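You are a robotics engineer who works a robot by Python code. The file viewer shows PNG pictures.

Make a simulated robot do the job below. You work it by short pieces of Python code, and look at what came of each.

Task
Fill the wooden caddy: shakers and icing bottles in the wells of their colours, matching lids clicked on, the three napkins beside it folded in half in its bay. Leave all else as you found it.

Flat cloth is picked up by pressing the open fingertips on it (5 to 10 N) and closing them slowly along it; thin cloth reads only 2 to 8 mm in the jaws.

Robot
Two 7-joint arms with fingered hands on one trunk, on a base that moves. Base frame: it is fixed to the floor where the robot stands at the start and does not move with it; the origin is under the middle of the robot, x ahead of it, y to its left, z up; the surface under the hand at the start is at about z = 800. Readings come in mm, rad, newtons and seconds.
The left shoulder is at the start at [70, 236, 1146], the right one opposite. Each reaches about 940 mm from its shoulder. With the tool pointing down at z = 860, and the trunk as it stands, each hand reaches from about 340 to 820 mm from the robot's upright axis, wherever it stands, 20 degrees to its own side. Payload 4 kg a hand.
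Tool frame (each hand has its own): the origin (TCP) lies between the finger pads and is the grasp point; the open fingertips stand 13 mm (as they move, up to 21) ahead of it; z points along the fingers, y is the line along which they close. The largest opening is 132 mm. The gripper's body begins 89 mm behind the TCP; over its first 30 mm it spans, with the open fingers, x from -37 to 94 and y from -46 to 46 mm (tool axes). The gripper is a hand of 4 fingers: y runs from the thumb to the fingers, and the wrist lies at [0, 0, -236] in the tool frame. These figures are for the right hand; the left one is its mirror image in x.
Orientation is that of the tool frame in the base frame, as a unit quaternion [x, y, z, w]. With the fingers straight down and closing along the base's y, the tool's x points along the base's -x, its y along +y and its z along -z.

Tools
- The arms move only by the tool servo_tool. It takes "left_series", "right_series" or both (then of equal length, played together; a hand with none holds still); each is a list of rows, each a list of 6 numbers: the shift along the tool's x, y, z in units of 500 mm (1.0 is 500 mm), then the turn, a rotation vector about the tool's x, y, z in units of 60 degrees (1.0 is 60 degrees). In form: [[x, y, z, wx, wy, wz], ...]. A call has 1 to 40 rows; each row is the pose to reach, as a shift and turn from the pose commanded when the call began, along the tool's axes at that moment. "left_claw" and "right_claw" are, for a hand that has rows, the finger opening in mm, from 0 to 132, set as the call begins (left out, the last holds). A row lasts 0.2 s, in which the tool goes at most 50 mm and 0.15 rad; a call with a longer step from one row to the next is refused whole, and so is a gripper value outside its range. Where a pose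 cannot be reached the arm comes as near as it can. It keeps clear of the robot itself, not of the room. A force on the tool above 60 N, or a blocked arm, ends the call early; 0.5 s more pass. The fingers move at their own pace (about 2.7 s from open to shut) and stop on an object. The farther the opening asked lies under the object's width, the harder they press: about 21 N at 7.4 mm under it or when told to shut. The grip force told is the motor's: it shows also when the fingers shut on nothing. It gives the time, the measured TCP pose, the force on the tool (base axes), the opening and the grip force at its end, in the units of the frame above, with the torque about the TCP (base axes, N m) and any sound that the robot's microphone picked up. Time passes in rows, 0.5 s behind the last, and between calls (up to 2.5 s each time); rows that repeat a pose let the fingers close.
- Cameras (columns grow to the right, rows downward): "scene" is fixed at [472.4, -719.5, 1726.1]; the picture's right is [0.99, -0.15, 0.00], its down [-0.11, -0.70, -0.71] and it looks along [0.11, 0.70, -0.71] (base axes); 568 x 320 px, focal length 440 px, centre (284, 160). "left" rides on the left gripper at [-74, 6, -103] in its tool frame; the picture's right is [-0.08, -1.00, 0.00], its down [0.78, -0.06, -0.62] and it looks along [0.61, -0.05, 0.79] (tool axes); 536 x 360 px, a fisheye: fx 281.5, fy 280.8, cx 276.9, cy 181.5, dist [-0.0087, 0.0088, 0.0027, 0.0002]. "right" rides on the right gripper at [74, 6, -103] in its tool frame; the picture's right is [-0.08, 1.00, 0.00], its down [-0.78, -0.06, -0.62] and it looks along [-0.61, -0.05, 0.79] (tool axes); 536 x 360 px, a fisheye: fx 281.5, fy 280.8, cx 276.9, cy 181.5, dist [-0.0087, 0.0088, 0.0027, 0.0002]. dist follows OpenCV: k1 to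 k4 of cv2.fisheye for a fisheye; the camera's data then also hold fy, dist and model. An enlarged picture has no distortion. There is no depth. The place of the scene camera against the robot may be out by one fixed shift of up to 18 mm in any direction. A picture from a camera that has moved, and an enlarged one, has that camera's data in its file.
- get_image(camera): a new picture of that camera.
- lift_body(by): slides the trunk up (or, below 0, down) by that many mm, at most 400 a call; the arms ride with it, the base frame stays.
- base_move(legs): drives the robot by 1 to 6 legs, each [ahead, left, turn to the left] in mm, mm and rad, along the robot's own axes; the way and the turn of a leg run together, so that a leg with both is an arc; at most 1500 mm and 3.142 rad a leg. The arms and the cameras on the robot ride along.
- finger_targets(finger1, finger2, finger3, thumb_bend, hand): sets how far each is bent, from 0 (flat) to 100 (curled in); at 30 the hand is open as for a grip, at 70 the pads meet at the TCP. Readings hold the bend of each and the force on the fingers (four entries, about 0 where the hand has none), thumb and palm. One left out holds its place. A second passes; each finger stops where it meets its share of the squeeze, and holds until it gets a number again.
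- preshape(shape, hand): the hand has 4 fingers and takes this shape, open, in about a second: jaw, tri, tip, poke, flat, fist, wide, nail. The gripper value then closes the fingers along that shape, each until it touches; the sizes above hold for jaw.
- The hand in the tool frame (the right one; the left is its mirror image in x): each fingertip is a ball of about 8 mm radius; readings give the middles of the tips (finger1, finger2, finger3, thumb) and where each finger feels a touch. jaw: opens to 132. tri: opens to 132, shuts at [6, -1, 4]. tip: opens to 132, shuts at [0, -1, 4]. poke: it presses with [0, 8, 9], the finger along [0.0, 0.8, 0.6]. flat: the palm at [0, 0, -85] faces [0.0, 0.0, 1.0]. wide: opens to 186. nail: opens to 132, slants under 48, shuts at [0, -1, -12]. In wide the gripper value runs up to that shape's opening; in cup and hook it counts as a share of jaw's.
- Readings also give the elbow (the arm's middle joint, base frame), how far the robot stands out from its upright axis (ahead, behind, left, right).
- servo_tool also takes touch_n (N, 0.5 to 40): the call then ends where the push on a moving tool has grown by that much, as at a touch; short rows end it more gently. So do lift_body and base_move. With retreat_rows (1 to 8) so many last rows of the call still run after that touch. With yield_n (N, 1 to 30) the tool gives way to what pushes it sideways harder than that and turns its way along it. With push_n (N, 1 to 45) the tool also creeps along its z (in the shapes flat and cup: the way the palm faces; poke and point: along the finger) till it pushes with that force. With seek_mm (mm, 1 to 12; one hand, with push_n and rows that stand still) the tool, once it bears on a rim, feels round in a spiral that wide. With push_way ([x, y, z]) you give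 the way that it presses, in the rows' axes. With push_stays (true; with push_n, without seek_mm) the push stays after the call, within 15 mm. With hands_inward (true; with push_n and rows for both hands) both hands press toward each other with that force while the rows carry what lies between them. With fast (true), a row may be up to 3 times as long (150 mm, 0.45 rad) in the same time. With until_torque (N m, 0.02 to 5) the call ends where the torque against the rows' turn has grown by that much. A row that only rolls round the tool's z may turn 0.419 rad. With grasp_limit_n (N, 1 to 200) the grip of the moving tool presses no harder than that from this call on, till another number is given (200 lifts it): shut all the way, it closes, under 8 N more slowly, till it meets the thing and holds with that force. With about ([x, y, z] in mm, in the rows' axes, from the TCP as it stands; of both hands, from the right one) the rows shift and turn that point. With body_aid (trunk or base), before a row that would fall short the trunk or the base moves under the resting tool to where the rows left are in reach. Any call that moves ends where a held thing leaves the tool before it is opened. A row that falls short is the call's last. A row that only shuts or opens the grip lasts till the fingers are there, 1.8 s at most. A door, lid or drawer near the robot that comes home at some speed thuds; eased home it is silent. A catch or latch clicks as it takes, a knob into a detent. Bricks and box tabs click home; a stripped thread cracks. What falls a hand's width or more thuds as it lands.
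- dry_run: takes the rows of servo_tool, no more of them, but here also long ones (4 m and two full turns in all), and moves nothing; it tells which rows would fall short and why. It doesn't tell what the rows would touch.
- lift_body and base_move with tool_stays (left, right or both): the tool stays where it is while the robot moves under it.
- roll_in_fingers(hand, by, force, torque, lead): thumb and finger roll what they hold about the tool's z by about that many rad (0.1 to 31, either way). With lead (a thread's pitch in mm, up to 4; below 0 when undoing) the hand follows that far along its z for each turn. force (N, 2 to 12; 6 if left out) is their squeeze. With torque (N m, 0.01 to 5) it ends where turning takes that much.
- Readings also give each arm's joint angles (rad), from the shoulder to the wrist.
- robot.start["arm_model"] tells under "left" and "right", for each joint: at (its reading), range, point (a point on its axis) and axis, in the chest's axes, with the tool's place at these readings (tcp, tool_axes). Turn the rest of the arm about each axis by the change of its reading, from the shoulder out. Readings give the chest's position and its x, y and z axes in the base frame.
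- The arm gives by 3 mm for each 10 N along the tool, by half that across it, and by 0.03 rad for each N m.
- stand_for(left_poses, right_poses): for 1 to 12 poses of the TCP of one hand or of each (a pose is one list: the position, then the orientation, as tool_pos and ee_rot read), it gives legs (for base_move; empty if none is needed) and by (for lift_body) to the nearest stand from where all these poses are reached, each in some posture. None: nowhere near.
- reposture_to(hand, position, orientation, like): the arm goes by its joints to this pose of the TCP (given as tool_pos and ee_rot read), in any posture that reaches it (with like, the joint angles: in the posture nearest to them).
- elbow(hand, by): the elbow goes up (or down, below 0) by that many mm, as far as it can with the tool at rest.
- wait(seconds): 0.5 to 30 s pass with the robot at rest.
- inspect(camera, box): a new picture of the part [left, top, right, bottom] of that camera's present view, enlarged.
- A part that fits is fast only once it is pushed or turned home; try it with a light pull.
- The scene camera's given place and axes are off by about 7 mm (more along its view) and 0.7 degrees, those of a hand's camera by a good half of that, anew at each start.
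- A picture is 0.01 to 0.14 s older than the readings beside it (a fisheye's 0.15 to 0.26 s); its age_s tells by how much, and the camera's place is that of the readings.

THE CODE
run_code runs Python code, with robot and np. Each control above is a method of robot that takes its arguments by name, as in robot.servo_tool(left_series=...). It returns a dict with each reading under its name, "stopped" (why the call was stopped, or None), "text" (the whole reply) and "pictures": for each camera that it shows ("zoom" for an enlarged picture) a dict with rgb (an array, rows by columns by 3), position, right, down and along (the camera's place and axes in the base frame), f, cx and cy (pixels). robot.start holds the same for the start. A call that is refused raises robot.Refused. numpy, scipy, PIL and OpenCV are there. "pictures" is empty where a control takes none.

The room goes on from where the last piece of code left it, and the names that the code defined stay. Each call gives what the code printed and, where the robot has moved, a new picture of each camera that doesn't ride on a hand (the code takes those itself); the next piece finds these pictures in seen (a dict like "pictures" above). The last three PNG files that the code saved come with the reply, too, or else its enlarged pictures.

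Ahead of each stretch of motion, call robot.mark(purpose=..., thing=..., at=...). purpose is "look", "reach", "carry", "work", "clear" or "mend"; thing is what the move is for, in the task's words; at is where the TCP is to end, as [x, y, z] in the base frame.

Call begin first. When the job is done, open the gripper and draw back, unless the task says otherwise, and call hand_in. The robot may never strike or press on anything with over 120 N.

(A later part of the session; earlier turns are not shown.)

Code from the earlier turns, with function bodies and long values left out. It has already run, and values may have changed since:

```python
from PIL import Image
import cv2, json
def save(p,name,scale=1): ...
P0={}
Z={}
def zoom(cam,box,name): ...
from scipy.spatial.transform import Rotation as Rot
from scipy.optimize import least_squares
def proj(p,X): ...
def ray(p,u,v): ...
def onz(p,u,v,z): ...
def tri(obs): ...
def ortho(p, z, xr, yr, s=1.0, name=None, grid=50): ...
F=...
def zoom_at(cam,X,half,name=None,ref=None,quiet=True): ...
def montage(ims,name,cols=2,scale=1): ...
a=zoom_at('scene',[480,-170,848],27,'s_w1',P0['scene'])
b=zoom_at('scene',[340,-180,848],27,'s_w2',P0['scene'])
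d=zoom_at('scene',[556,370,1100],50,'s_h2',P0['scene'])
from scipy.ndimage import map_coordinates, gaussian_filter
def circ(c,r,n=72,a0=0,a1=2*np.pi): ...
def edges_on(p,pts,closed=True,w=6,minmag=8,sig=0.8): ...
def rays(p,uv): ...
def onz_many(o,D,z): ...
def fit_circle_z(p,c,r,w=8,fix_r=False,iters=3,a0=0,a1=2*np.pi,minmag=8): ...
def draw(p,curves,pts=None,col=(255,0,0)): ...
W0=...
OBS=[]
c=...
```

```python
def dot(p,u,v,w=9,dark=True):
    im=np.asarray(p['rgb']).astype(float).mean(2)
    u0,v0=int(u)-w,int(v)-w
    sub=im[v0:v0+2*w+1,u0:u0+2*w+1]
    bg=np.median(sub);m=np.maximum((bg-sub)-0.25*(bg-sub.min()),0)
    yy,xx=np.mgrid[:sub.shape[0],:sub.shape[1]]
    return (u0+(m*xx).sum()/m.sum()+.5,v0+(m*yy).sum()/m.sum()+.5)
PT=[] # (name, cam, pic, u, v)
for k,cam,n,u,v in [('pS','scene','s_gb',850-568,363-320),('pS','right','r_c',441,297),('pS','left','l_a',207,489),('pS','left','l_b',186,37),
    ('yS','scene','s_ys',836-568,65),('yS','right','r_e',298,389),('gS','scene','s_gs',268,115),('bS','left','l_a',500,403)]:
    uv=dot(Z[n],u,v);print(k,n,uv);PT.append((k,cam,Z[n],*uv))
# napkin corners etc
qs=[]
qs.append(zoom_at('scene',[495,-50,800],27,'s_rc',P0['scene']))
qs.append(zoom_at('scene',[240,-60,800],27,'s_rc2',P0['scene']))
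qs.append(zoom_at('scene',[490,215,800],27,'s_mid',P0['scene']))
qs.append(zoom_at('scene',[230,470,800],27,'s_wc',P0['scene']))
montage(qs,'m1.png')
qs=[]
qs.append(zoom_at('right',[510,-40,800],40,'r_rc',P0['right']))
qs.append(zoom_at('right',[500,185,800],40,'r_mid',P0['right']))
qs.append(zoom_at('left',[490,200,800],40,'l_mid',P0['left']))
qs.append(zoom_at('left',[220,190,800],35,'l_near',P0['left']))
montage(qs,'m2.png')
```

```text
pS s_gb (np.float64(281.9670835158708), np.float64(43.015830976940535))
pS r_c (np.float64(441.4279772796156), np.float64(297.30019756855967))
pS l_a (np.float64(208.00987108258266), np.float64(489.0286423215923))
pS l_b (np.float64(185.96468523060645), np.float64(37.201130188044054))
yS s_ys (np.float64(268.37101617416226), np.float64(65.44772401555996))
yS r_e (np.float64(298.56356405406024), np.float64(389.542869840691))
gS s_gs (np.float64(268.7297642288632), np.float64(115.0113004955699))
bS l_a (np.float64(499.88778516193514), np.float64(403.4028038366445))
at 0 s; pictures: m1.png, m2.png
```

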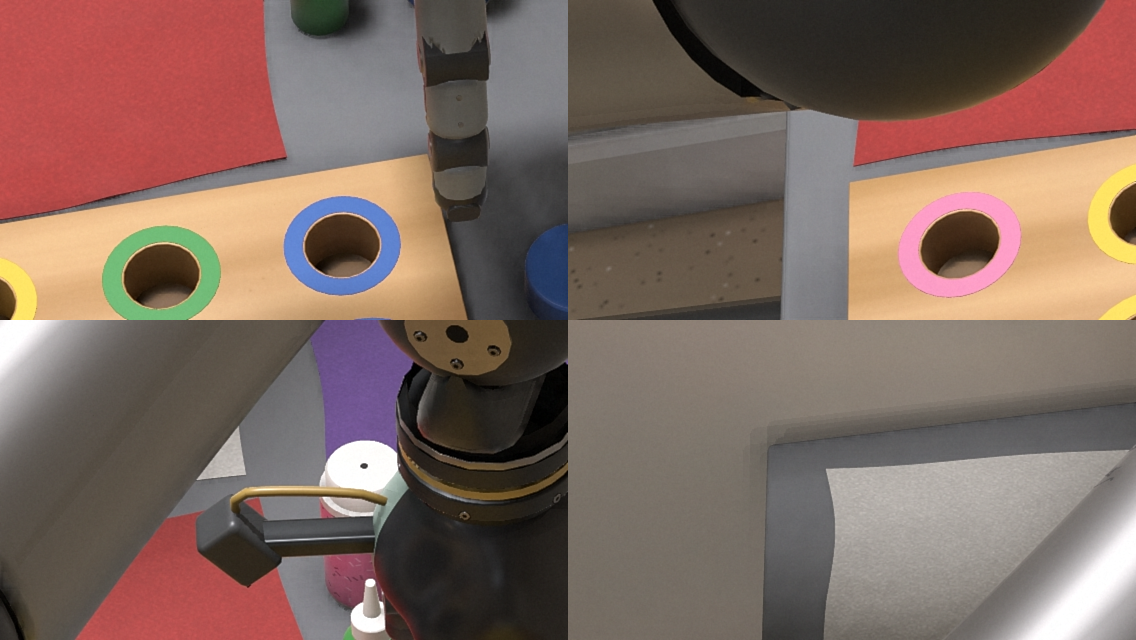

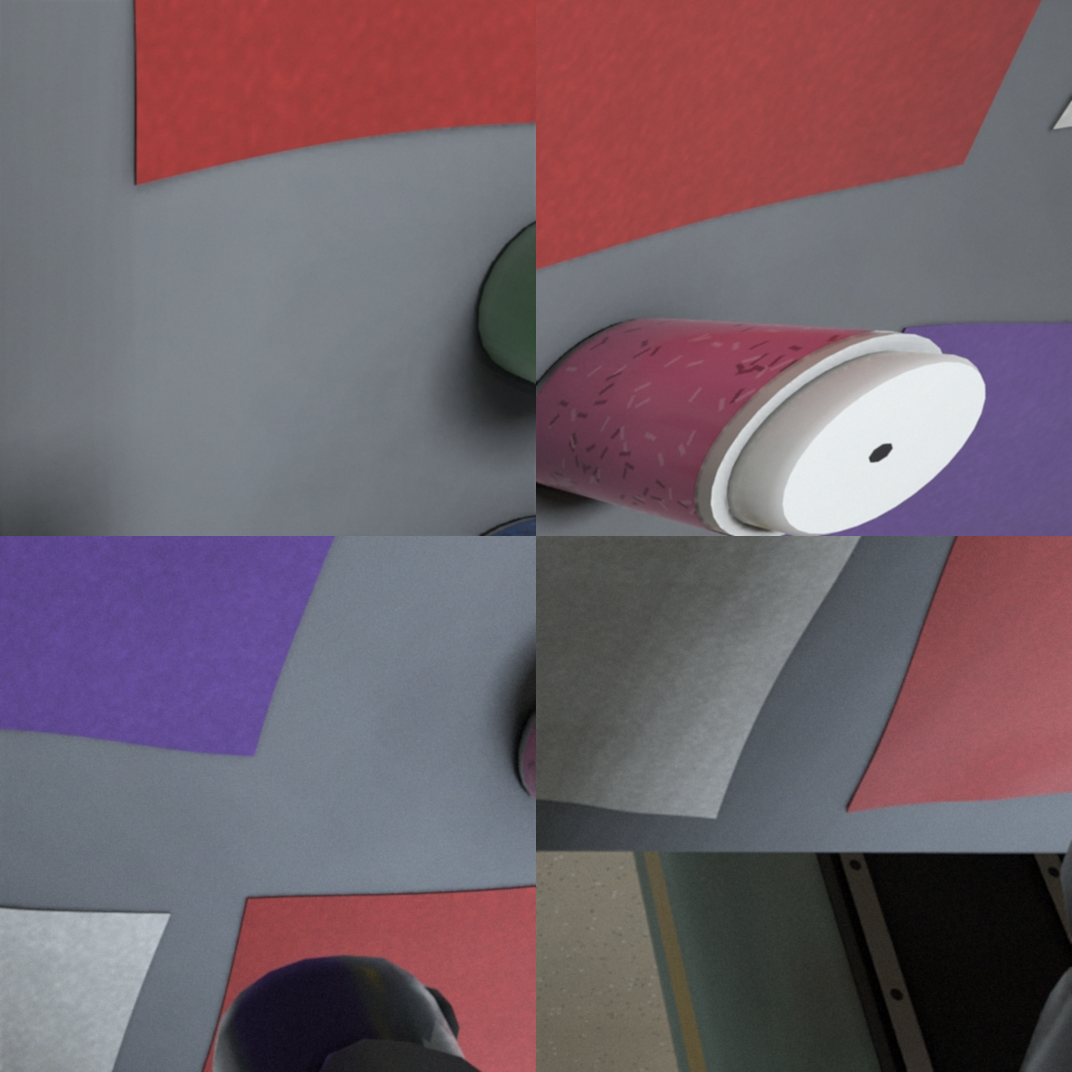

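```python
PT2=list(PT)
for k,cam,n,u,v in [('R1','scene','s_rc',286,157),('R1','right','r_rc',137,184),
  ('R2','right','r_mid',964-536,164),('R2','left','l_mid',247,898-536),
  ('Wh1','scene','s_mid',245,475-320),('Wh1','right','r_mid',1053-536,129),('Wh1','left','l_mid',170,913-536),
  ('Pu1','left','l_mid',255,755-536),('Pu1','right','r_mid',904-536,329),
  ('Wh2','scene','s_wc',826-568,469-320),('Wh2','left',None,421/2,534/2),
  ('R3','scene','s_rc2',854-568,165),('R3','left','l_b',88,350),
  ('gB','scene','s_gb',855-568,450-320),('gB','right','r_c',240,322),
  ('pB','scene','s_ys',826-568,89),('pB','right','r_e',248,444),
  ('bB','scene','s_gs',400,37),('yB','scene','s_yb',307,377-320)]:
    PT2.append((k,cam,Z[n] if n else P0[cam],u,v))
OBS2=list(OBS)
for k,cam,n,u,v,r,z in [('pL','scene','s_yb',123,558-320,20.5,815),('pL','right','r_d',350,145,20.5,815),('gL','scene','s_c',362,215,20.5,815),('gL','right','r_d',118,259,20.5,815),
    ('bL','scene','s_c',151,250,20.5,815),('bL','right','r_b',374,443,20.5,815),('yL','right','r_e',266,126,20.5,815),('yL','left','l_a',192,177,20.5,815)]:
    PT2.append((k,cam,Z[n],u,v))
for k,n,u,v,r in [('pw','l_b',304,360,23),('pW','l_b',415,358,31),('yw','l_b',405,282,23)]:
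    c,r,e,sd,fr=fit_circle_z(Z[n],onz(Z[n],u,v,840),r,w=5)
    print(k,n,c,round(r,2),round(sd,2),round(fr,2)); OBS2.append((k,'left',Z[n],e))
names=sorted(set(p[0] for p in PT2))
grp=lambda k:'T' if k[0] in 'RWP' else k[1]
zg={'T':798,'S':875,'B':915,'L':812}
x0=[];
for k in names:
    o=[p for p in PT2 if p[0]==k][0]
    x0+=list(onz(o[2],o[3],o[4],zg[grp(k)])[:2])
cams=['scene','right','left']
PTr=[(names.index(k),grp(k),cams.index(cam),p['position'],ray(p,u,v)) for k,cam,p,u,v in PT2]
OBr=[(k,cams.index(cam),p['position'],rays(p,e[::4])) for k,cam,p,e in OBS2]
def unpack(x):
    C=x[:18].reshape(3,6);zs=dict(zip('TSBL',x[18:22]));cad=x[22:30];xy=x[30:].reshape(-1,2)
    return C,zs,cad,xy
def wellpos(cad,k):
    x,y,z,th,dx,dy,R,r=cad
    i='pygb'.index(k[0]);j=1 if k[1]=='w' else 0
    ex=np.array([np.cos(th),np.sin(th),0]);ey=np.array([-np.sin(th),np.cos(th),0])
    return np.array([x,y,z])+ex*dx*i+ey*dy*j,(r if j else R)
def resid(x):
    C,zs,cad,xy=unpack(x);R=[Rot.from_rotvec(c[3:]) for c in C];out=[]
    for i,g,ci,o,d in PTr:
        X=np.array([*xy[i],zs[g]]);dd=R[ci].apply(d)
        out.append(np.cross(X-o-C[ci,:3],dd)/(1.0 if g in 'TL' else .4))
    for k,ci,o,D in OBr:
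        c,r=wellpos(cad,k);Q=onz_many(o+C[ci,:3],R[ci].apply(D),c[2])
        out.append((np.linalg.norm(Q[:,:2]-c[:2],axis=1)-r)/(.4 if ci<2 else 1.5))
    out.append(C[0,:3]/8);out.append(C[0,3:]/.008)
    for ci in (1,2): out.append(C[ci,:3]/3.5);out.append(C[ci,3:]/.006)
    return np.concatenate(out)
xi=np.concatenate([np.zeros(18),[798,875,915,812],[298,-205,840,.05,72,66,31,23],x0])
s=least_squares(resid,xi,loss='soft_l1',x_scale='jac')
C,zs,cad,xy=unpack(s.x)
print(C[:,:3],np.degrees(C[:,3:]));print(zs);print(cad,np.degrees(cad[3]))
for k,v in zip(names,xy):print(k,v)
rr=resid(s.x)
for (k,cam,*_),r in zip(PT2,rr[:3*len(PT2)].reshape(-1,3)): print(k,cam,round(np.linalg.norm(r),2),end='; ')
print(np.std(rr[3*len(PT2):-18]))
cov=np.linalg.inv(s.jac.T@s.jac);print(np.sqrt(np.diag(cov))[:30])
```

```text
pw l_b [ 287.69 -158.43  840.  ] 23.59 0.3 0.89
pW l_b [ 293.14 -225.05  840.  ] 31.8 0.32 0.9
yw l_b [ 362.6  -152.26  840.  ] 23.66 0.28 0.94
[[-0.97 -4.15 -2.95]
 [ 0.69  1.58  7.6 ]
 [-0.49 -0.75 -4.05]] [[-0.06 -0.51  0.59]
 [-0.32  0.17 -0.05]
 [-0.32 -0.3  -0.17]]
{'T': np.float64(803.4912015499033), 'S': np.float64(881.5210542593186), 'B': np.float64(921.6503258320904), 'L': np.float64(817.2794623161356)}
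[ 299.77 -212.29  843.19    0.06   72.53   66.47   31.38   23.35] 3.577140101585689
Pu1 [511.18 204.99]
R1 [495.65 -58.25]
R2 [475.46 192.23]
R3 [242.15 -75.44]
Wh1 [469.92 208.79]
Wh2 [213.17 459.8 ]
bB [726.45  77.05]
bL [ 607.96 -139.13]
bS [577.64  27.57]
gB [517.82  17.99]
gL [ 757.93 -131.07]
gS [669.14  75.35]
pB [713.69 123.57]
pL [688.08 -19.08]
pS [524.46 128.27]
yB [759.67 -15.22]
yL [646.71 172.66]
yS [735.3  183.85]
pS scene 0.27; pS right 0.12; pS left 0.02; pS left 0.2; yS scene 0.28; yS right 0.47; gS scene 0.0; bS left 0.0; R1 scene 0.31; R1 right 0.28; R2 right 0.14; R2 left 0.16; Wh1 scene 0.29; Wh1 right 0.33; Wh1 left 0.05; Pu1 left 0.17; Pu1 right 0.16; Wh2 scene 0.09; Wh2 left 0.12; R3 scene 0.76; R3 left 0.69; gB scene 0.69; gB right 0.74; pB scene 0.38; pB right 0.34; bB scene 0.0; yB scene 0.0; pL scene 0.24; pL right 0.21; gL scene 0.28; gL right 0.26; bL scene 0.04; bL right 0.05; yL right 0.86; yL left 0.79; 0.28131108991668236
[4.09 6.32 6.25 0.   0.   0.   2.58 3.04 5.16 0.   0.   0.   2.77 3.31 5.26 0.   0.   0.   6.04 5.7  5.65 6.   3.18 3.51 5.86 0.   0.53 0.48 0.23 0.17]
at 0 s; pictures: none, as the robot has not moved
```

```python
CAM0=C.copy();CAD=cad.copy();POS={k:np.array(v) for k,v in zip(names,xy)}
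def corr(p,cam,Cc=None):
    c=(CAM0 if Cc is None else Cc)[cams.index(cam)];R=Rot.from_rotvec(c[3:]);q=dict(p)
    q['position']=p['position']+c[:3]
    for k in('right','down','along'):q[k]=R.apply(p[k])
    return q
def up2(p,s=2):
    q=dict(p);q['rgb']=cv2.resize(np.asarray(p['rgb']).astype(np.uint8),None,fx=s,fy=s,interpolation=cv2.INTER_CUBIC)
    for k in('f','cx','cy','fy'):
        if k in q:q[k]=q[k]*s
    return q
def lathe(xy,z0,prof):
    return [np.vstack([circ([xy[0],xy[1],z0+h],r,60),circ([xy[0],xy[1],z0+h],r,60)[:1]]) for h,r in prof]
T=802
SH=[(0,21),(66,21),(79.5,17.5)];BO=[(0,13),(88,13),(92,9),(100,9),(119.6,2)];LI=[(0,21),(15.3,21)]
p=up2(corr(Z['s_gs'],'scene'))
im=draw(p,lathe(POS['gS'],T,SH)+lathe(POS['bB'],T,BO))
p=up2(corr(Z['s_yb'],'scene'))
im2=draw(p,lathe(POS['pL'],T,LI)+lathe(POS['yB'],T,BO))
montage([im,im2],'m1.png',cols=1)
p=up2(corr(Z['r_c'],'right'))
im=draw(p,lathe(POS['pS'],T,SH)+lathe(POS['gB'],T,BO)+lathe(POS['yL'],T,LI)+lathe(POS['bS'],T,SH));Image.fromarray(im).save('m2.png')
p=up2(corr(Z['r_b'],'right'))
cv=[]
for k in('bW','bw'):
    c,r=wellpos(CAD,k);cv+=lathe(c,c[2],[(0,r-9),(-32,r-9)])
im=draw(p,cv+lathe(POS['bL'],T,LI));Image.fromarray(im).save('m3.png')
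```

```text
at 0 s; pictures: m1.png, m2.png, m3.png
```

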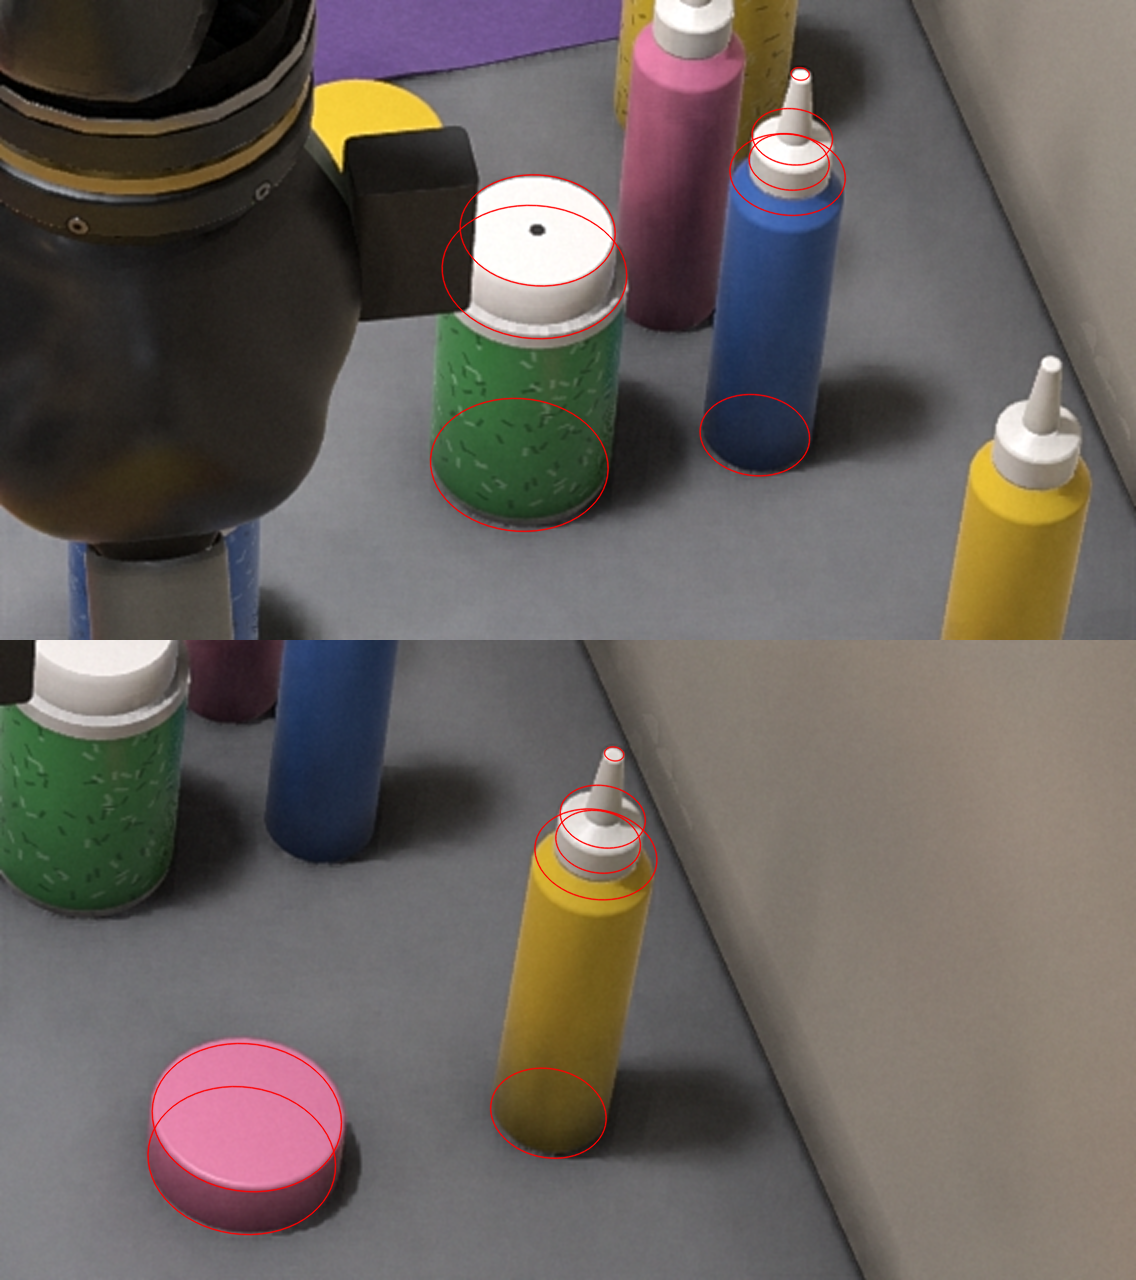

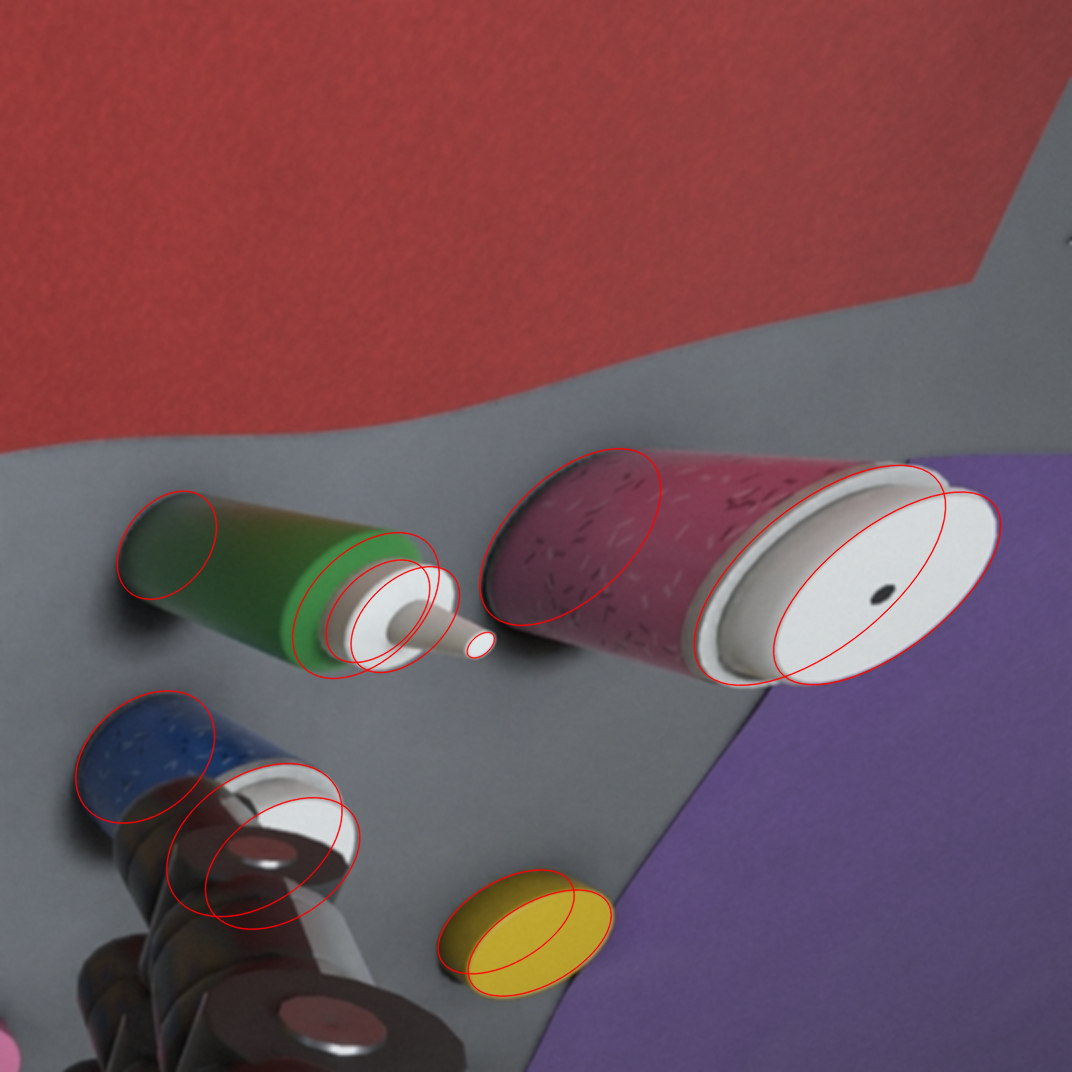

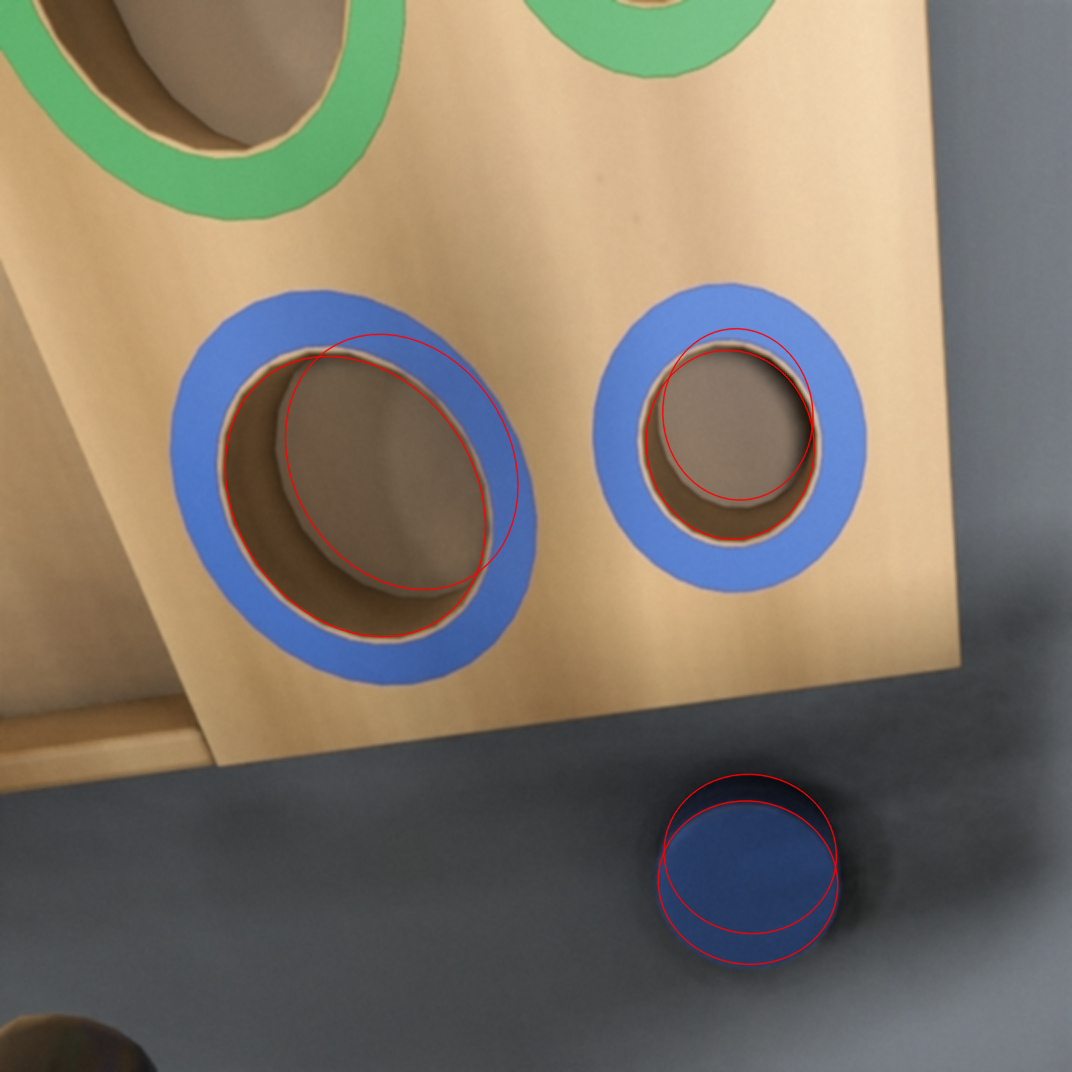

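```python
AM=robot.start['arm_model'];ST=robot.start
def chest(r): return np.array(r['chest position']),np.array(r['chest axes']).T
def fk(hand,q,ch):
    m=AM[hand];R=np.eye(3);t=np.zeros(3);pts=[];axs=[]
    for i in range(7):
        p=R@np.array(m['point'][i])+t;a=R@np.array(m['axis'][i]);a/=np.linalg.norm(a)
        pts.append(p);axs.append(a)
        Ri=Rot.from_rotvec(a*(q[i]-m['at'][i])).as_matrix()
        R=Ri@R;t=Ri@(t-p)+p
    tcp=R@np.array(m['tcp'])+t;Rt=R@np.array(m['tool_axes']).T
    cp,cR=ch
    return cR@tcp+cp,cR@Rt,np.array(pts)@cR.T+cp,np.array(axs)@cR.T
for h in('left','right'):
    p,R,pts,ax=fk(h,ST[h+'_joint angles'],chest(ST));print(p,ST[h+'_tool_pos'],pts[3],ST[h+'_elbow'])
def Rdown(yaw_deg,tilt=None):
    # yaw 0: tool y along base +y
    R=Rot.from_euler('z',yaw_deg,degrees=True)*Rot.from_quat([0,1,0,0])
    if tilt is not None: R=Rot.from_rotvec(np.radians(tilt))*R
    return R
def ik(hand,pos,R,q0,ch,marg=0.0):
    rg=np.array(AM[hand]['range']);lo=rg[:,0]+marg;hi=rg[:,1]-marg;q0=np.clip(q0,lo+1e-4,hi-1e-4)
    def f(q):
        p,Rt,_,_=fk(hand,q,ch)
        return np.concatenate([(p-pos),Rot.from_matrix(Rt@R.as_matrix().T).as_rotvec()*300,(q-q0)*.3])
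    s=least_squares(f,q0,bounds=(lo,hi),max_nfev=60)
    r=f(s.x);return s.x,np.linalg.norm(r[:3]),np.linalg.norm(r[3:6])/300
for k in ['pS','bS','gS','yS','gB','bB','pB','yB','pL','gL','bL','yL']:
    out=[]
    for h in('left','right'):
        pos=np.array([*POS[k],{'S':860,'B':880,'L':810}[k[1]]])
        q,e,er=ik(h,pos,Rdown(0),ST[h+'_joint angles'],chest(ST));out.append((h,round(e,1),round(er,3)))
    print(k,POS[k],out)
for k in ['pW','yW','gW','bW','pw','yw','gw','bw']:
    out=[]
    for h in('left','right'):
        pos=np.array([*wellpos(CAD,k)[0][:2],880])
        q,e,er=ik(h,pos,Rdown(0),ST[h+'_joint angles'],chest(ST));out.append((h,round(e,1),round(er,3)))
    print(k,pos,out)
# finger joints from the right hand's camera
Rt=Rot.from_quat(ST['right_ee_rot']);tp=np.array(ST['right_tool_pos'])
o=Rt.inv().apply(P0['right']['position']-tp)
for n,u,v,x in [('f dist',888/2,240/2,32),('f mid',920/2,338/2,32),('t dist',229/2,367/2,10),('t mid',213/2,463/2,10)]:
    d=Rt.inv().apply(ray(P0['right'],u,v));print(n,o+d*(x-o[0])/d[0])
```

```text
[552.57 370.15 985.99] [556.3, 370.7, 983.5] [ 368.54  146.73 1302.7 ] [369.1, 147.0, 1302.1]
[ 543.47 -124.32  976.97] [547.7, -124.0, 974.0] [ 362.67 -349.31 1297.53] [363.0, -349.1, 1296.9]
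pS [524.46 128.27] [('left', np.float64(56.0), np.float64(0.199)), ('right', np.float64(0.0), np.float64(0.0))]
bS [577.64  27.57] [('left', np.float64(49.0), np.float64(0.16)), ('right', np.float64(0.0), np.float64(0.0))]
gS [669.14  75.35] [('left', np.float64(7.3), np.float64(0.024)), ('right', np.float64(6.8), np.float64(0.025))]
yS [735.3  183.85] [('left', np.float64(5.3), np.float64(0.02)), ('right', np.float64(66.7), np.float64(0.222))]
gB [517.82  17.99] [('left', np.float64(93.9), np.float64(0.222)), ('right', np.float64(0.0), np.float64(0.0))]
bB [726.45  77.05] [('left', np.float64(10.5), np.float64(0.039)), ('right', np.float64(30.5), np.float64(0.108))]
pB [713.69 123.57] [('left', np.float64(0.5), np.float64(0.002)), ('right', np.float64(37.1), np.float64(0.131))]
yB [759.67 -15.22] [('left', np.float64(37.3), np.float64(0.136)), ('right', np.float64(29.8), np.float64(0.107))]
pL [688.08 -19.08] [('left', np.float64(5.8), np.float64(0.021)), ('right', np.float64(0.0), np.float64(0.0))]
gL [ 757.93 -131.07] [('left', np.float64(63.8), np.float64(0.212)), ('right', np.float64(17.5), np.float64(0.062))]
bL [ 607.96 -139.13] [('left', np.float64(45.2), np.float64(0.119)), ('right', np.float64(0.0), np.float64(0.0))]
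yL [646.71 172.66] [('left', np.float64(0.0), np.float64(0.0)), ('right', np.float64(35.5), np.float64(0.123))]
pW [ 299.77 -212.29  880.  ] [('left', np.float64(288.8), np.float64(0.761)), ('right', np.float64(25.2), np.float64(0.066))]
yW [ 372.16 -207.77  880.  ] [('left', np.float64(224.4), np.float64(0.39)), ('right', np.float64(0.0), np.float64(0.0))]
gW [ 444.54 -203.24  880.  ] [('left', np.float64(172.5), np.float64(0.323)), ('right', np.float64(0.0), np.float64(0.0))]
bW [ 516.92 -198.72  880.  ] [('left', np.float64(122.4), np.float64(0.267)), ('right', np.float64(0.0), np.float64(0.0))]
pw [ 295.62 -145.95  880.  ] [('left', np.float64(242.5), np.float64(0.682)), ('right', np.float64(18.0), np.float64(0.047))]
yw [ 368.01 -141.43  880.  ] [('left', np.float64(227.1), np.float64(0.3)), ('right', np.float64(0.0), np.float64(0.0))]
gw [ 440.39 -136.9   880.  ] [('left', np.float64(171.8), np.float64(0.227)), ('right', np.float64(0.0), np.float64(0.0))]
bw [ 512.78 -132.38  880.  ] [('left', np.float64(114.4), np.float64(0.166)), ('right', np.float64(0.0), np.float64(0.0))]
f dist [ 32.    64.45 -17.41]
f mid [ 32.    53.11 -47.86]
t dist [ 10.   -73.27 -14.23]
t mid [ 10.   -62.29 -43.68]
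at 0 s; pictures: none, as the robot has not moved
```

```python
def ik_fast(hand,pos,R,q0,ch,marg=0.0,n=40):
    rg=np.array(AM[hand]['range']);lo=rg[:,0]+marg;hi=rg[:,1]-marg;q=np.clip(np.array(q0,float),lo,hi)
    Rm=R.as_matrix()
    for it in range(n):
        p,Rt,pts,ax=fk(hand,q,ch)
        e=np.concatenate([pos-p,Rot.from_matrix(Rm@Rt.T).as_rotvec()*250])
        if np.linalg.norm(e)<.3: break
        J=np.vstack([np.cross(ax,p-pts).T,ax.T*250])
        free=np.ones(7,bool)
        for _ in range(3):
            Jf=J*free
            dq=Jf.T@np.linalg.solve(Jf@Jf.T+np.eye(6)*(100+0.05*e@e),e)
            b=((q<=lo+1e-6)&(dq<0))|((q>=hi-1e-6)&(dq>0))
            if not (b&free).any(): break
            free&=~b
        q=np.clip(q+dq*min(1,.4/(np.abs(dq).max()+1e-9)),lo,hi)
    return q,np.linalg.norm(e)
cp,cR=chest(ST)
for dz in(-80,0,100):
    print('trunk',dz)
    ys=list(range(300,-551,-50));print('     ',' '.join('%4d'%y for y in ys))
    for x in range(800,199,-40):
        row=[]
        for y in ys:
            q,e=ik_fast('right',np.array([x,y,880.]),Rdown(0),ST['right_joint angles'],(cp+[0,0,dz],cR))
            row.append('   #' if e<1 else '   .')
        print('%5d'%x,' '.join(row))
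zoom('scene',[0,0,200,320],'s_body')
zoom('scene',[0,200,200,320],'s_base')
zoom('left',[230,250,536,360],'l_body')
```

```text
trunk -80
       300  250  200  150  100   50    0  -50 -100 -150 -200 -250 -300 -350 -400 -450 -500 -550
  800    .    .    .    .    .    .    .    .    .    .    .    .    .    .    .    .    .    .
  760    .    .    .    .    .    .    .    .    .    .    .    .    .    .    .    .    .    .
  720    .    .    .    .    .    .    .    .    .    .    .    .    .    .    .    .    .    .
  680    .    .    .    .    .    .    .    #    #    #    #    #    #    #    #    .    .    .
  640    .    .    .    .    .    #    #    #    #    #    #    #    #    #    #    #    #    .
  600    .    .    .    .    #    #    #    #    #    #    #    #    #    #    #    #    #    #
  560    .    .    .    .    #    #    #    #    #    #    #    #    #    #    #    #    #    #
  520    .    .    .    #    #    #    #    #    #    #    #    #    #    #    #    #    #    #
  480    .    .    .    #    #    #    #    #    #    #    #    #    #    #    #    #    #    .
  440    .    .    #    #    #    #    #    #    #    #    #    #    #    #    #    .    .    .
  400    .    .    #    #    #    #    #    #    #    #    #    #    #    #    .    .    .    .
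  360    .    .    #    #    #    #    #    #    #    #    #    #    #    #    .    .    .    .
  320    .    .    #    #    #    #    #    #    #    .    .    .    .    .    .    .    .    .
  280    .    .    #    #    #    #    #    #    .    .    .    .    .    .    .    .    .    .
  240    .    .    #    #    #    #    #    .    .    .    .    .    .    .    .    .    .    .
  200    .    .    #    #    #    #    #    .    .    .    .    .    .    .    .    .    .    .
trunk 0
       300  250  200  150  100   50    0  -50 -100 -150 -200 -250 -300 -350 -400 -450 -500 -550
  800    .    .    .    .    .    .    .    .    .    .    .    .    .    .    .    .    .    .
  760    .    .    .    .    .    .    .    .    .    .    .    .    .    .    .    .    .    .
  720    .    .    .    .    .    .    .    .    .    #    #    #    #    .    .    .    .    .
  680    .    .    .    .    .    .    #    #    #    #    #    #    #    #    #    #    .    .
  640    .    .    .    .    .    #    #    #    #    #    #    #    #    #    #    #    #    .
  600    .    .    .    .    #    #    #    #    #    #    #    #    #    #    #    #    #    #
  560    .    .    .    .    #    #    #    #    #    #    #    #    #    #    #    #    #    #
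  520    .    .    .    #    #    #    #    #    #    #    #    #    #    #    #    #    #    #
  480    .    .    .    #    #    #    #    #    #    #    #    #    #    #    #    #    #    #
  440    .    .    #    #    #    #    #    #    #    #    #    #    #    #    #    #    #    #
  400    .    .    #    #    #    #    #    #    #    #    #    #    #    #    #    .    .    .
  360    .    .    #    #    #    #    #    #    #    #    #    #    #    #    .    .    .    .
  320    .    .    #    #    #    #    #    #    #    .    .    .    .    #    .    .    .    .
  280    .    .    #    #    #    #    #    #    .    .    .    .    .    .    .    .    .    .
  240    .    .    .    #    #    #    #    .    .    .    .    .    .    .    .    .    .    .
  200    .    .    .    #    #    #    .    .    .    .    .    .    .    .    .    .    .    .
trunk 100
       300  250  200  150  100   50    0  -50 -100 -150 -200 -250 -300 -350 -400 -450 -500 -550
  800    .    .    .    .    .    .    .    .    .    .    .    .    .    .    .    .    .    .
  760    .    .    .    .    .    .    .    .    .    .    .    .    .    .    .    .    .    .
  720    .    .    .    .    .    .    .    .    .    #    #    #    #    .    .    .    .    .
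  680    .    .    .    .    .    .    #    #    #    #    #    #    #    #    #    #    .    .
  640    .    .    .    .    .    #    #    #    #    #    #    #    #    #    #    #    #    #
  600    .    .    .    .    #    #    #    #    #    #    #    #    #    #    #    #    #    #
  560    .    .    .    .    #    #    #    #    #    #    #    #    #    #    #    #    #    #
  520    .    .    .    #    #    #    #    #    #    #    #    #    #    #    #    #    #    #
  480    .    .    .    #    #    #    #    #    #    #    #    #    #    #    #    #    #    #
  440    .    .    #    #    #    #    #    #    #    #    #    #    #    #    #    #    #    #
  400    .    .    #    #    #    #    #    #    #    #    #    #    #    #    #    #    #    #
  360    .    .    #    #    #    #    #    #    #    #    #    #    #    #    #    #    #    #
  320    .    .    #    #    #    #    #    #    #    #    #    #    #    #    #    #    #    #
  280    .    .    .    #    #    #    #    #    #    .    .    .    .    .    #    #    #    #
  240    .    .    .    #    #    #    #    #    .    .    .    .    .    .    .    #    #    #
  200    .    .    .    .    #    #    #    .    .    .    .    .    .    .    .    #    #    #
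s_body (320, 568, 3) {'position': array([ 472.4, -719.5, 1726.1]), 'right': array([ 0.99, -0.15,  0.  ]), 'down': array([-0.11, -0.7 , -0.71]), 'along': array([ 0.11,  0.7 , -0.71]), 'f': 439.6, 'cx': 284.0, 'cy': 160.0, 'age_s': 0.083}
s_base (320, 568, 3) {'position': array([ 472.4, -719.5, 1726.1]), 'right': array([ 0.99, -0.15,  0.  ]), 'down': array([-0.11, -0.7 , -0.71]), 'along': array([ 0.11,  0.7 , -0.71]), 'f': 1172.3, 'cx': 757.3, 'cy': -106.7, 'age_s': 0.083}
l_body (536, 536, 3) {'position': array([ 631.3,  376.4, 1086.1]), 'right': array([ 0.08, -1.  , -0.  ]), 'down': array([-0.78, -0.06,  0.62]), 'along': array([-0.62, -0.05, -0.78]), 'f': 289.4, 'cx': 56.5, 'cy': 65.9, 'age_s': 0.182}
at 0 s; pictures: s_body.png, s_base.png, l_body.png
```

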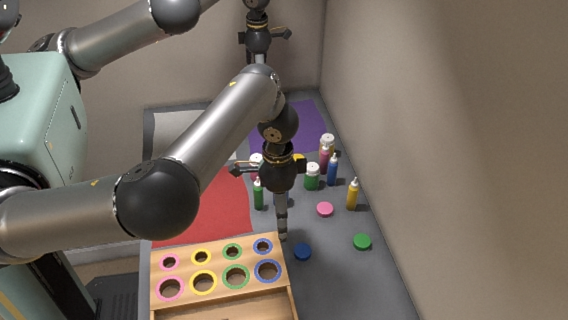

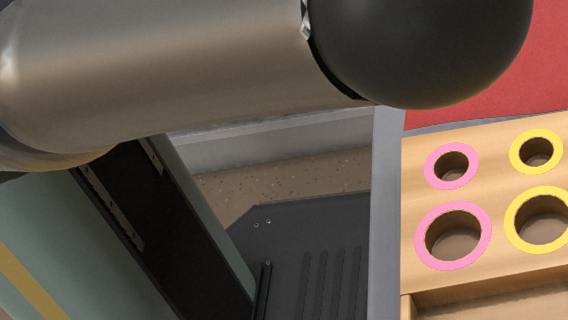

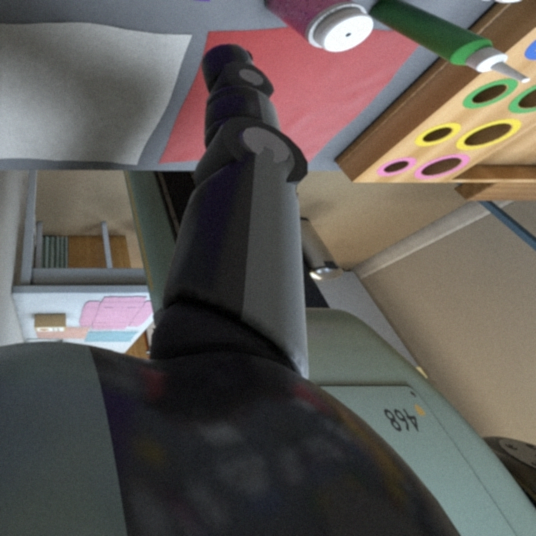

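```python
p=corr(Z['s_base'],'scene');o=p['position']
def ony(p,u,v,y):
    d=ray(p,u,v);return p['position']+d*(y-p['position'][1])/d[1]
def onx(p,u,v,x):
    d=ray(p,u,v);return p['position']+d*(x-p['position'][0])/d[0]
d1=ray(p,68,170);d2=ray(p,163,135)
k1=d1[0]/d1[1];k2=d2[0]/d2[1]
w=(k1*(-o[1])-k2*(-o[1]))/(k2+k1)
print('mast half width',w,ony(p,68,170,-w),ony(p,163,135,w),ony(p,255,310,w))
for z in(100,200,280):print(z,[onz(p,u,v,z) for u,v in[(225,232),(257,205),(370,193)]])
print('skirting',onz(p,195,176,0),onz(p,372,146,0))
print('counter front edge',onz(p,373,106,802),onz(p,368,318,802),onz(corr(Z['s_wc'],'scene'),768-568,448-320,802))
S=corr(P0['scene'],'scene')
print('wall',onz(S,320,89,802),onz(S,419,319,802))
print('chest',[ony(S,u/2,v/2,y) for u,v,y in[(128,105,130),(175,240,130),(60,318,-130),(100,370,-130)]])
pr=corr(P0['right'],'right')
print('counter right edge',onz(pr,60,135,802),onz(pr,98,205,802))
print('bay outer corner',onz(pr,45,134,838),'block corner',onz(pr,158,106,843),onz(pr,313,82,843))
ph=corr(Z['s_gb'],'scene')
Rt=Rot.from_quat(ST['right_ee_rot']);tp=np.array(ST['right_tool_pos'])
for n,u,v,y in[('box top far',1074,372,-14),('box bottom',1072,432,-14),('cam',725,405,6),('cam low',772,450,6),('body r',1030,425,0),('body l',859,430,0)]:
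    print(n,Rt.inv().apply(ony(ph,u-568,v,tp[1]+y)-tp))
zoom('scene',[150,100,370,200],'s_hand')
```

```text
mast half width 71.23246445972136 [-55.91 -71.23 793.23] [-55.91  71.23 635.15] [-76.02  71.23 225.44]
100 [array([-186.18,  270.96,  100.  ]), array([-145.59,  311.49,  100.  ]), array([ 24.47, 309.29, 100.  ])]
200 [array([-145.67,  209.69,  200.  ]), array([-107.58,  247.71,  200.  ]), array([ 52.  , 245.65, 200.  ])]
280 [array([-113.26,  160.66,  280.  ]), array([-77.17, 196.7 , 280.  ]), array([ 74.03, 194.74, 280.  ])]
skirting [-294.1   444.89    0.  ] [ -7.85 464.69   0.  ]
counter front edge [212.26 -43.94 802.  ] [ 226.51 -254.25  802.  ] [179.17 484.9  802.  ]
wall [785.51 523.34 802.  ] [ 832.28 -337.05  802.  ]
chest [array([ 138.51,  130.  , 1234.93]), array([ 132.04,  130.  , 1055.14]), array([ 117.65, -130.  , 1184.08]), array([ 126.56, -130.  , 1115.48])]
counter right edge [ 590.42 -433.86  802.  ] [ 722.72 -428.02  802.  ]
bay outer corner [ 569.75 -420.78  838.  ] block corner [ 561.01 -241.21  843.  ] [552.17 -92.88 843.  ]
box top far [-67.77 -14.07  84.17]
box bottom [-69.13 -13.86 139.15]
cam [113.72   7.11 106.71]
cam low [ 92.08   7.16 153.11]
body r [-48.81   0.3  148.82]
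body l [ 44.64   0.81 134.84]
s_hand (320, 568, 3) {'position': array([ 472.4, -719.5, 1726.1]), 'right': array([ 0.99, -0.15,  0.  ]), 'down': array([-0.11, -0.7 , -0.71]), 'along': array([ 0.11,  0.7 , -0.71]), 'f': 1135.0, 'cx': 346.0, 'cy': 185.8, 'age_s': 0.083}
at 0 s; pictures: s_hand.png
```

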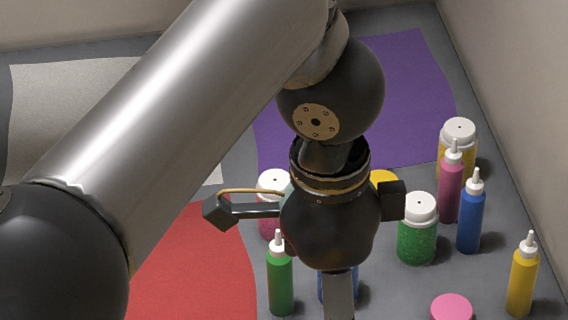

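```python
for n,u,v,y in[('box top far',1074,372,-14),('box bottom',1072,432,-14),('cam',725,405,6),('cam low',772,450,6),('body r',1030,425,0),('body l',859,430,0)]:
    print(n,Rt.inv().apply(ony(ph,u-568,v-320,tp[1]+y)-tp))
def chest_at(bx,by,th,dz):
    Rz=Rot.from_euler('z',th,degrees=True).as_matrix()
    return np.array([bx,by,0])+Rz@np.array([5.9,-1,1145.7+dz]),Rz@cR
keys=[]
for k in ['pS','bS','gS','yS','gB','bB','pB','yB','pL','gL','bL','yL']:
    z={'S':860,'B':878,'L':813}[k[1]]
    keys.append((k,np.array([*POS[k],z])));keys.append((k+'^',np.array([*POS[k],z+120])))
for k in ['pW','bW','pw','bw']:
    c=wellpos(CAD,k)[0]
    keys.append((k,np.array([*c[:2],872])));keys.append((k+'^',np.array([*c[:2],990])))
import time;t0=time.time()
for th in(-30,-40,-50):
  for bx,by in[(0,0),(40,0),(0,-50),(40,-50),(40,50)]:
    for dz in(60,130):
        ch=chest_at(bx,by,th,dz);bad=[]
        for k,pos in keys:
            q,e=ik_fast('left',pos,Rdown(-60),ST['left_joint angles'],ch,marg=.03)
            if e>1: bad.append('%s:%d'%(k,e))
        print(th,bx,by,dz,bad)
print(time.time()-t0)
```

```text
box top far [ -57.21  -14.95 -152.23]
box bottom [ -58.    -14.8  -114.21]
cam [  94.07    6.04 -132.22]
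cam low [  75.5     6.05 -100.39]
body r [ -41.56   -0.67 -106.52]
body l [  36.15   -0.24 -114.25]
-30 0 0 60 ['gB:18', 'gB^:18', 'bL:25', 'bL^:28', 'pW:219', 'pW^:220', 'bW:87', 'bW^:87', 'pw:179', 'pw^:183', 'bw:82', 'bw^:79']
-30 0 0 130 ['gB:16', 'gB^:18', 'gL:14', 'bL:18', 'bL^:28', 'pW:219', 'pW^:219', 'bW:83', 'bW^:86', 'pw:178', 'pw^:181', 'bw:78', 'bw^:82']
-30 40 0 60 ['bS:5', 'bS^:6', 'gB:32', 'gB^:33', 'bL:49', 'bL^:51', 'pW:231', 'pW^:234', 'bW:111', 'bW^:112', 'pw:193', 'pw^:200', 'bw:104', 'bw^:101']
-30 40 0 130 ['bS:3', 'bS^:6', 'gB:31', 'gB^:33', 'bL:42', 'bL^:51', 'pW:231', 'pW^:232', 'bW:106', 'bW^:112', 'pw:188', 'pw^:197', 'bw:100', 'bw^:104']
-30 0 -50 60 ['bL:15', 'bL^:18', 'pW:187', 'pW^:190', 'bW:83', 'bW^:80', 'pw:151', 'pw^:157', 'bw:65', 'bw^:63']
-30 0 -50 130 ['bL:8', 'bL^:17', 'pW:188', 'pW^:189', 'bW:80', 'bW^:84', 'pw:147', 'pw^:155', 'bw:62', 'bw^:65']
-30 40 -50 60 ['gB:5', 'gB^:7', 'bL:37', 'bL^:39', 'pW:201', 'pW^:207', 'bW:107', 'bW^:103', 'pw:168', 'pw^:178', 'bw:84', 'bw^:83']
-30 40 -50 130 ['gB:5', 'gB^:6', 'bL:31', 'bL^:39', 'pW:197', 'pW^:204', 'bW:103', 'bW^:107', 'pw:159', 'pw^:174', 'bw:81', 'bw^:84']
-30 40 50 60 ['bS:28', 'bS^:28', 'gB:58', 'gB^:57', 'bL:53', 'bL^:55', 'pW:263', 'pW^:265', 'bW:92', 'bW^:139', 'pw:222', 'pw^:227', 'bw:114', 'bw^:128']
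-30 40 50 130 ['bS:26', 'bS^:29', 'gB:56', 'gB^:58', 'gL:1', 'bL:45', 'bL^:56', 'pW:192', 'pW^:264', 'bW:77', 'bW^:102', 'pw:220', 'pw^:224', 'bw:110', 'bw^:114']
-40 0 0 60 ['pW:175', 'pW^:176', 'bW:57', 'bW^:55', 'pw:141', 'pw^:146', 'bw:41', 'bw^:40']
-40 0 0 130 ['pW:175', 'pW^:175', 'bW:54', 'bW^:58', 'pw:139', 'pw^:144', 'bw:39', 'bw^:42']
-40 40 0 60 ['pS^:1', 'bL:12', 'bL^:14', 'pW:190', 'pW^:194', 'bW:81', 'bW^:78', 'pw:160', 'pw^:168', 'bw:61', 'bw^:61']
-40 40 0 130 ['bL:6', 'bL^:14', 'pW:190', 'pW^:192', 'bW:77', 'bW^:81', 'pw:154', 'pw^:165', 'bw:59', 'bw^:62']
-40 0 -50 60 ['pW:148', 'pW^:151', 'bW:44', 'bW^:43', 'pw:120', 'pw^:129', 'bw:22', 'bw^:23']
-40 0 -50 130 ['pW:148', 'pW^:150', 'bW:42', 'bW^:45', 'pw:113', 'pw^:126', 'bw:20', 'bw^:23']
-40 40 -50 60 ['gB^:3', 'pW:165', 'pW^:172', 'bW:65', 'bW^:64', 'pw:142', 'pw^:171', 'bw:40', 'bw^:41']
-40 40 -50 130 ['gB^:1', 'pW:161', 'pW^:169', 'bW:63', 'bW^:66', 'pw:130', 'pw^:149', 'bw:39', 'bw^:41']
-40 40 50 60 ['gB:15', 'gB^:17', 'bL:23', 'bL^:26', 'pW:219', 'pW^:220', 'bW:88', 'bW^:84', 'pw:184', 'pw^:188', 'bw:79', 'bw^:77']
-40 40 50 130 ['gB:14', 'gB^:15', 'bL:17', 'bL^:26', 'pW:219', 'pW^:219', 'bW:84', 'bW^:88', 'pw:182', 'pw^:186', 'bw:76', 'bw^:79']
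-50 0 0 60 ['pW:133', 'pW^:134', 'bW:16', 'bW^:16', 'pw:108', 'pw^:116']
-50 0 0 130 ['pW:133', 'pW^:133', 'bW:14', 'bW^:17', 'pw:103', 'pw^:113']
-50 40 0 60 ['pS^:14', 'gB:2', 'gB^:14', 'pW:152', 'pW^:155', 'bW:38', 'bW^:38', 'pw:131', 'pw^:141', 'bw:18', 'bw^:19']
-50 40 0 130 ['pS^:10', 'gB^:11', 'pW:151', 'pW^:154', 'bW:36', 'bW^:39', 'pw:122', 'pw^:137', 'bw:17', 'bw^:19']
-50 0 -50 60 ['pW:111', 'pW^:117', 'bW:1', 'bW^:2', 'pw:98', 'pw^:111']
-50 0 -50 130 ['pW:109', 'pW^:115', 'bW^:2', 'pw:84', 'pw^:106']
-50 40 -50 60 ['pS^:7', 'gB:8', 'gB^:19', 'pW:133', 'pW^:141', 'bW:22', 'bW^:23', 'pw:123', 'pw^:138']
-50 40 -50 130 ['pS^:2', 'gB^:17', 'pW:127', 'pW^:138', 'bW:21', 'bW^:23', 'pw:106', 'pw^:132']
-50 40 50 60 ['pS^:15', 'gB^:1', 'pW:175', 'pW^:176', 'bW:51', 'bW^:49', 'pw:147', 'pw^:152', 'bw:36', 'bw^:36']
-50 40 50 130 ['pS^:11', 'pW:175', 'pW^:175', 'bW:48', 'bW^:51', 'pw:144', 'pw^:150', 'bw:34', 'bw^:36']
5.385218143463135
at 0 s; pictures: none, as the robot has not moved
```

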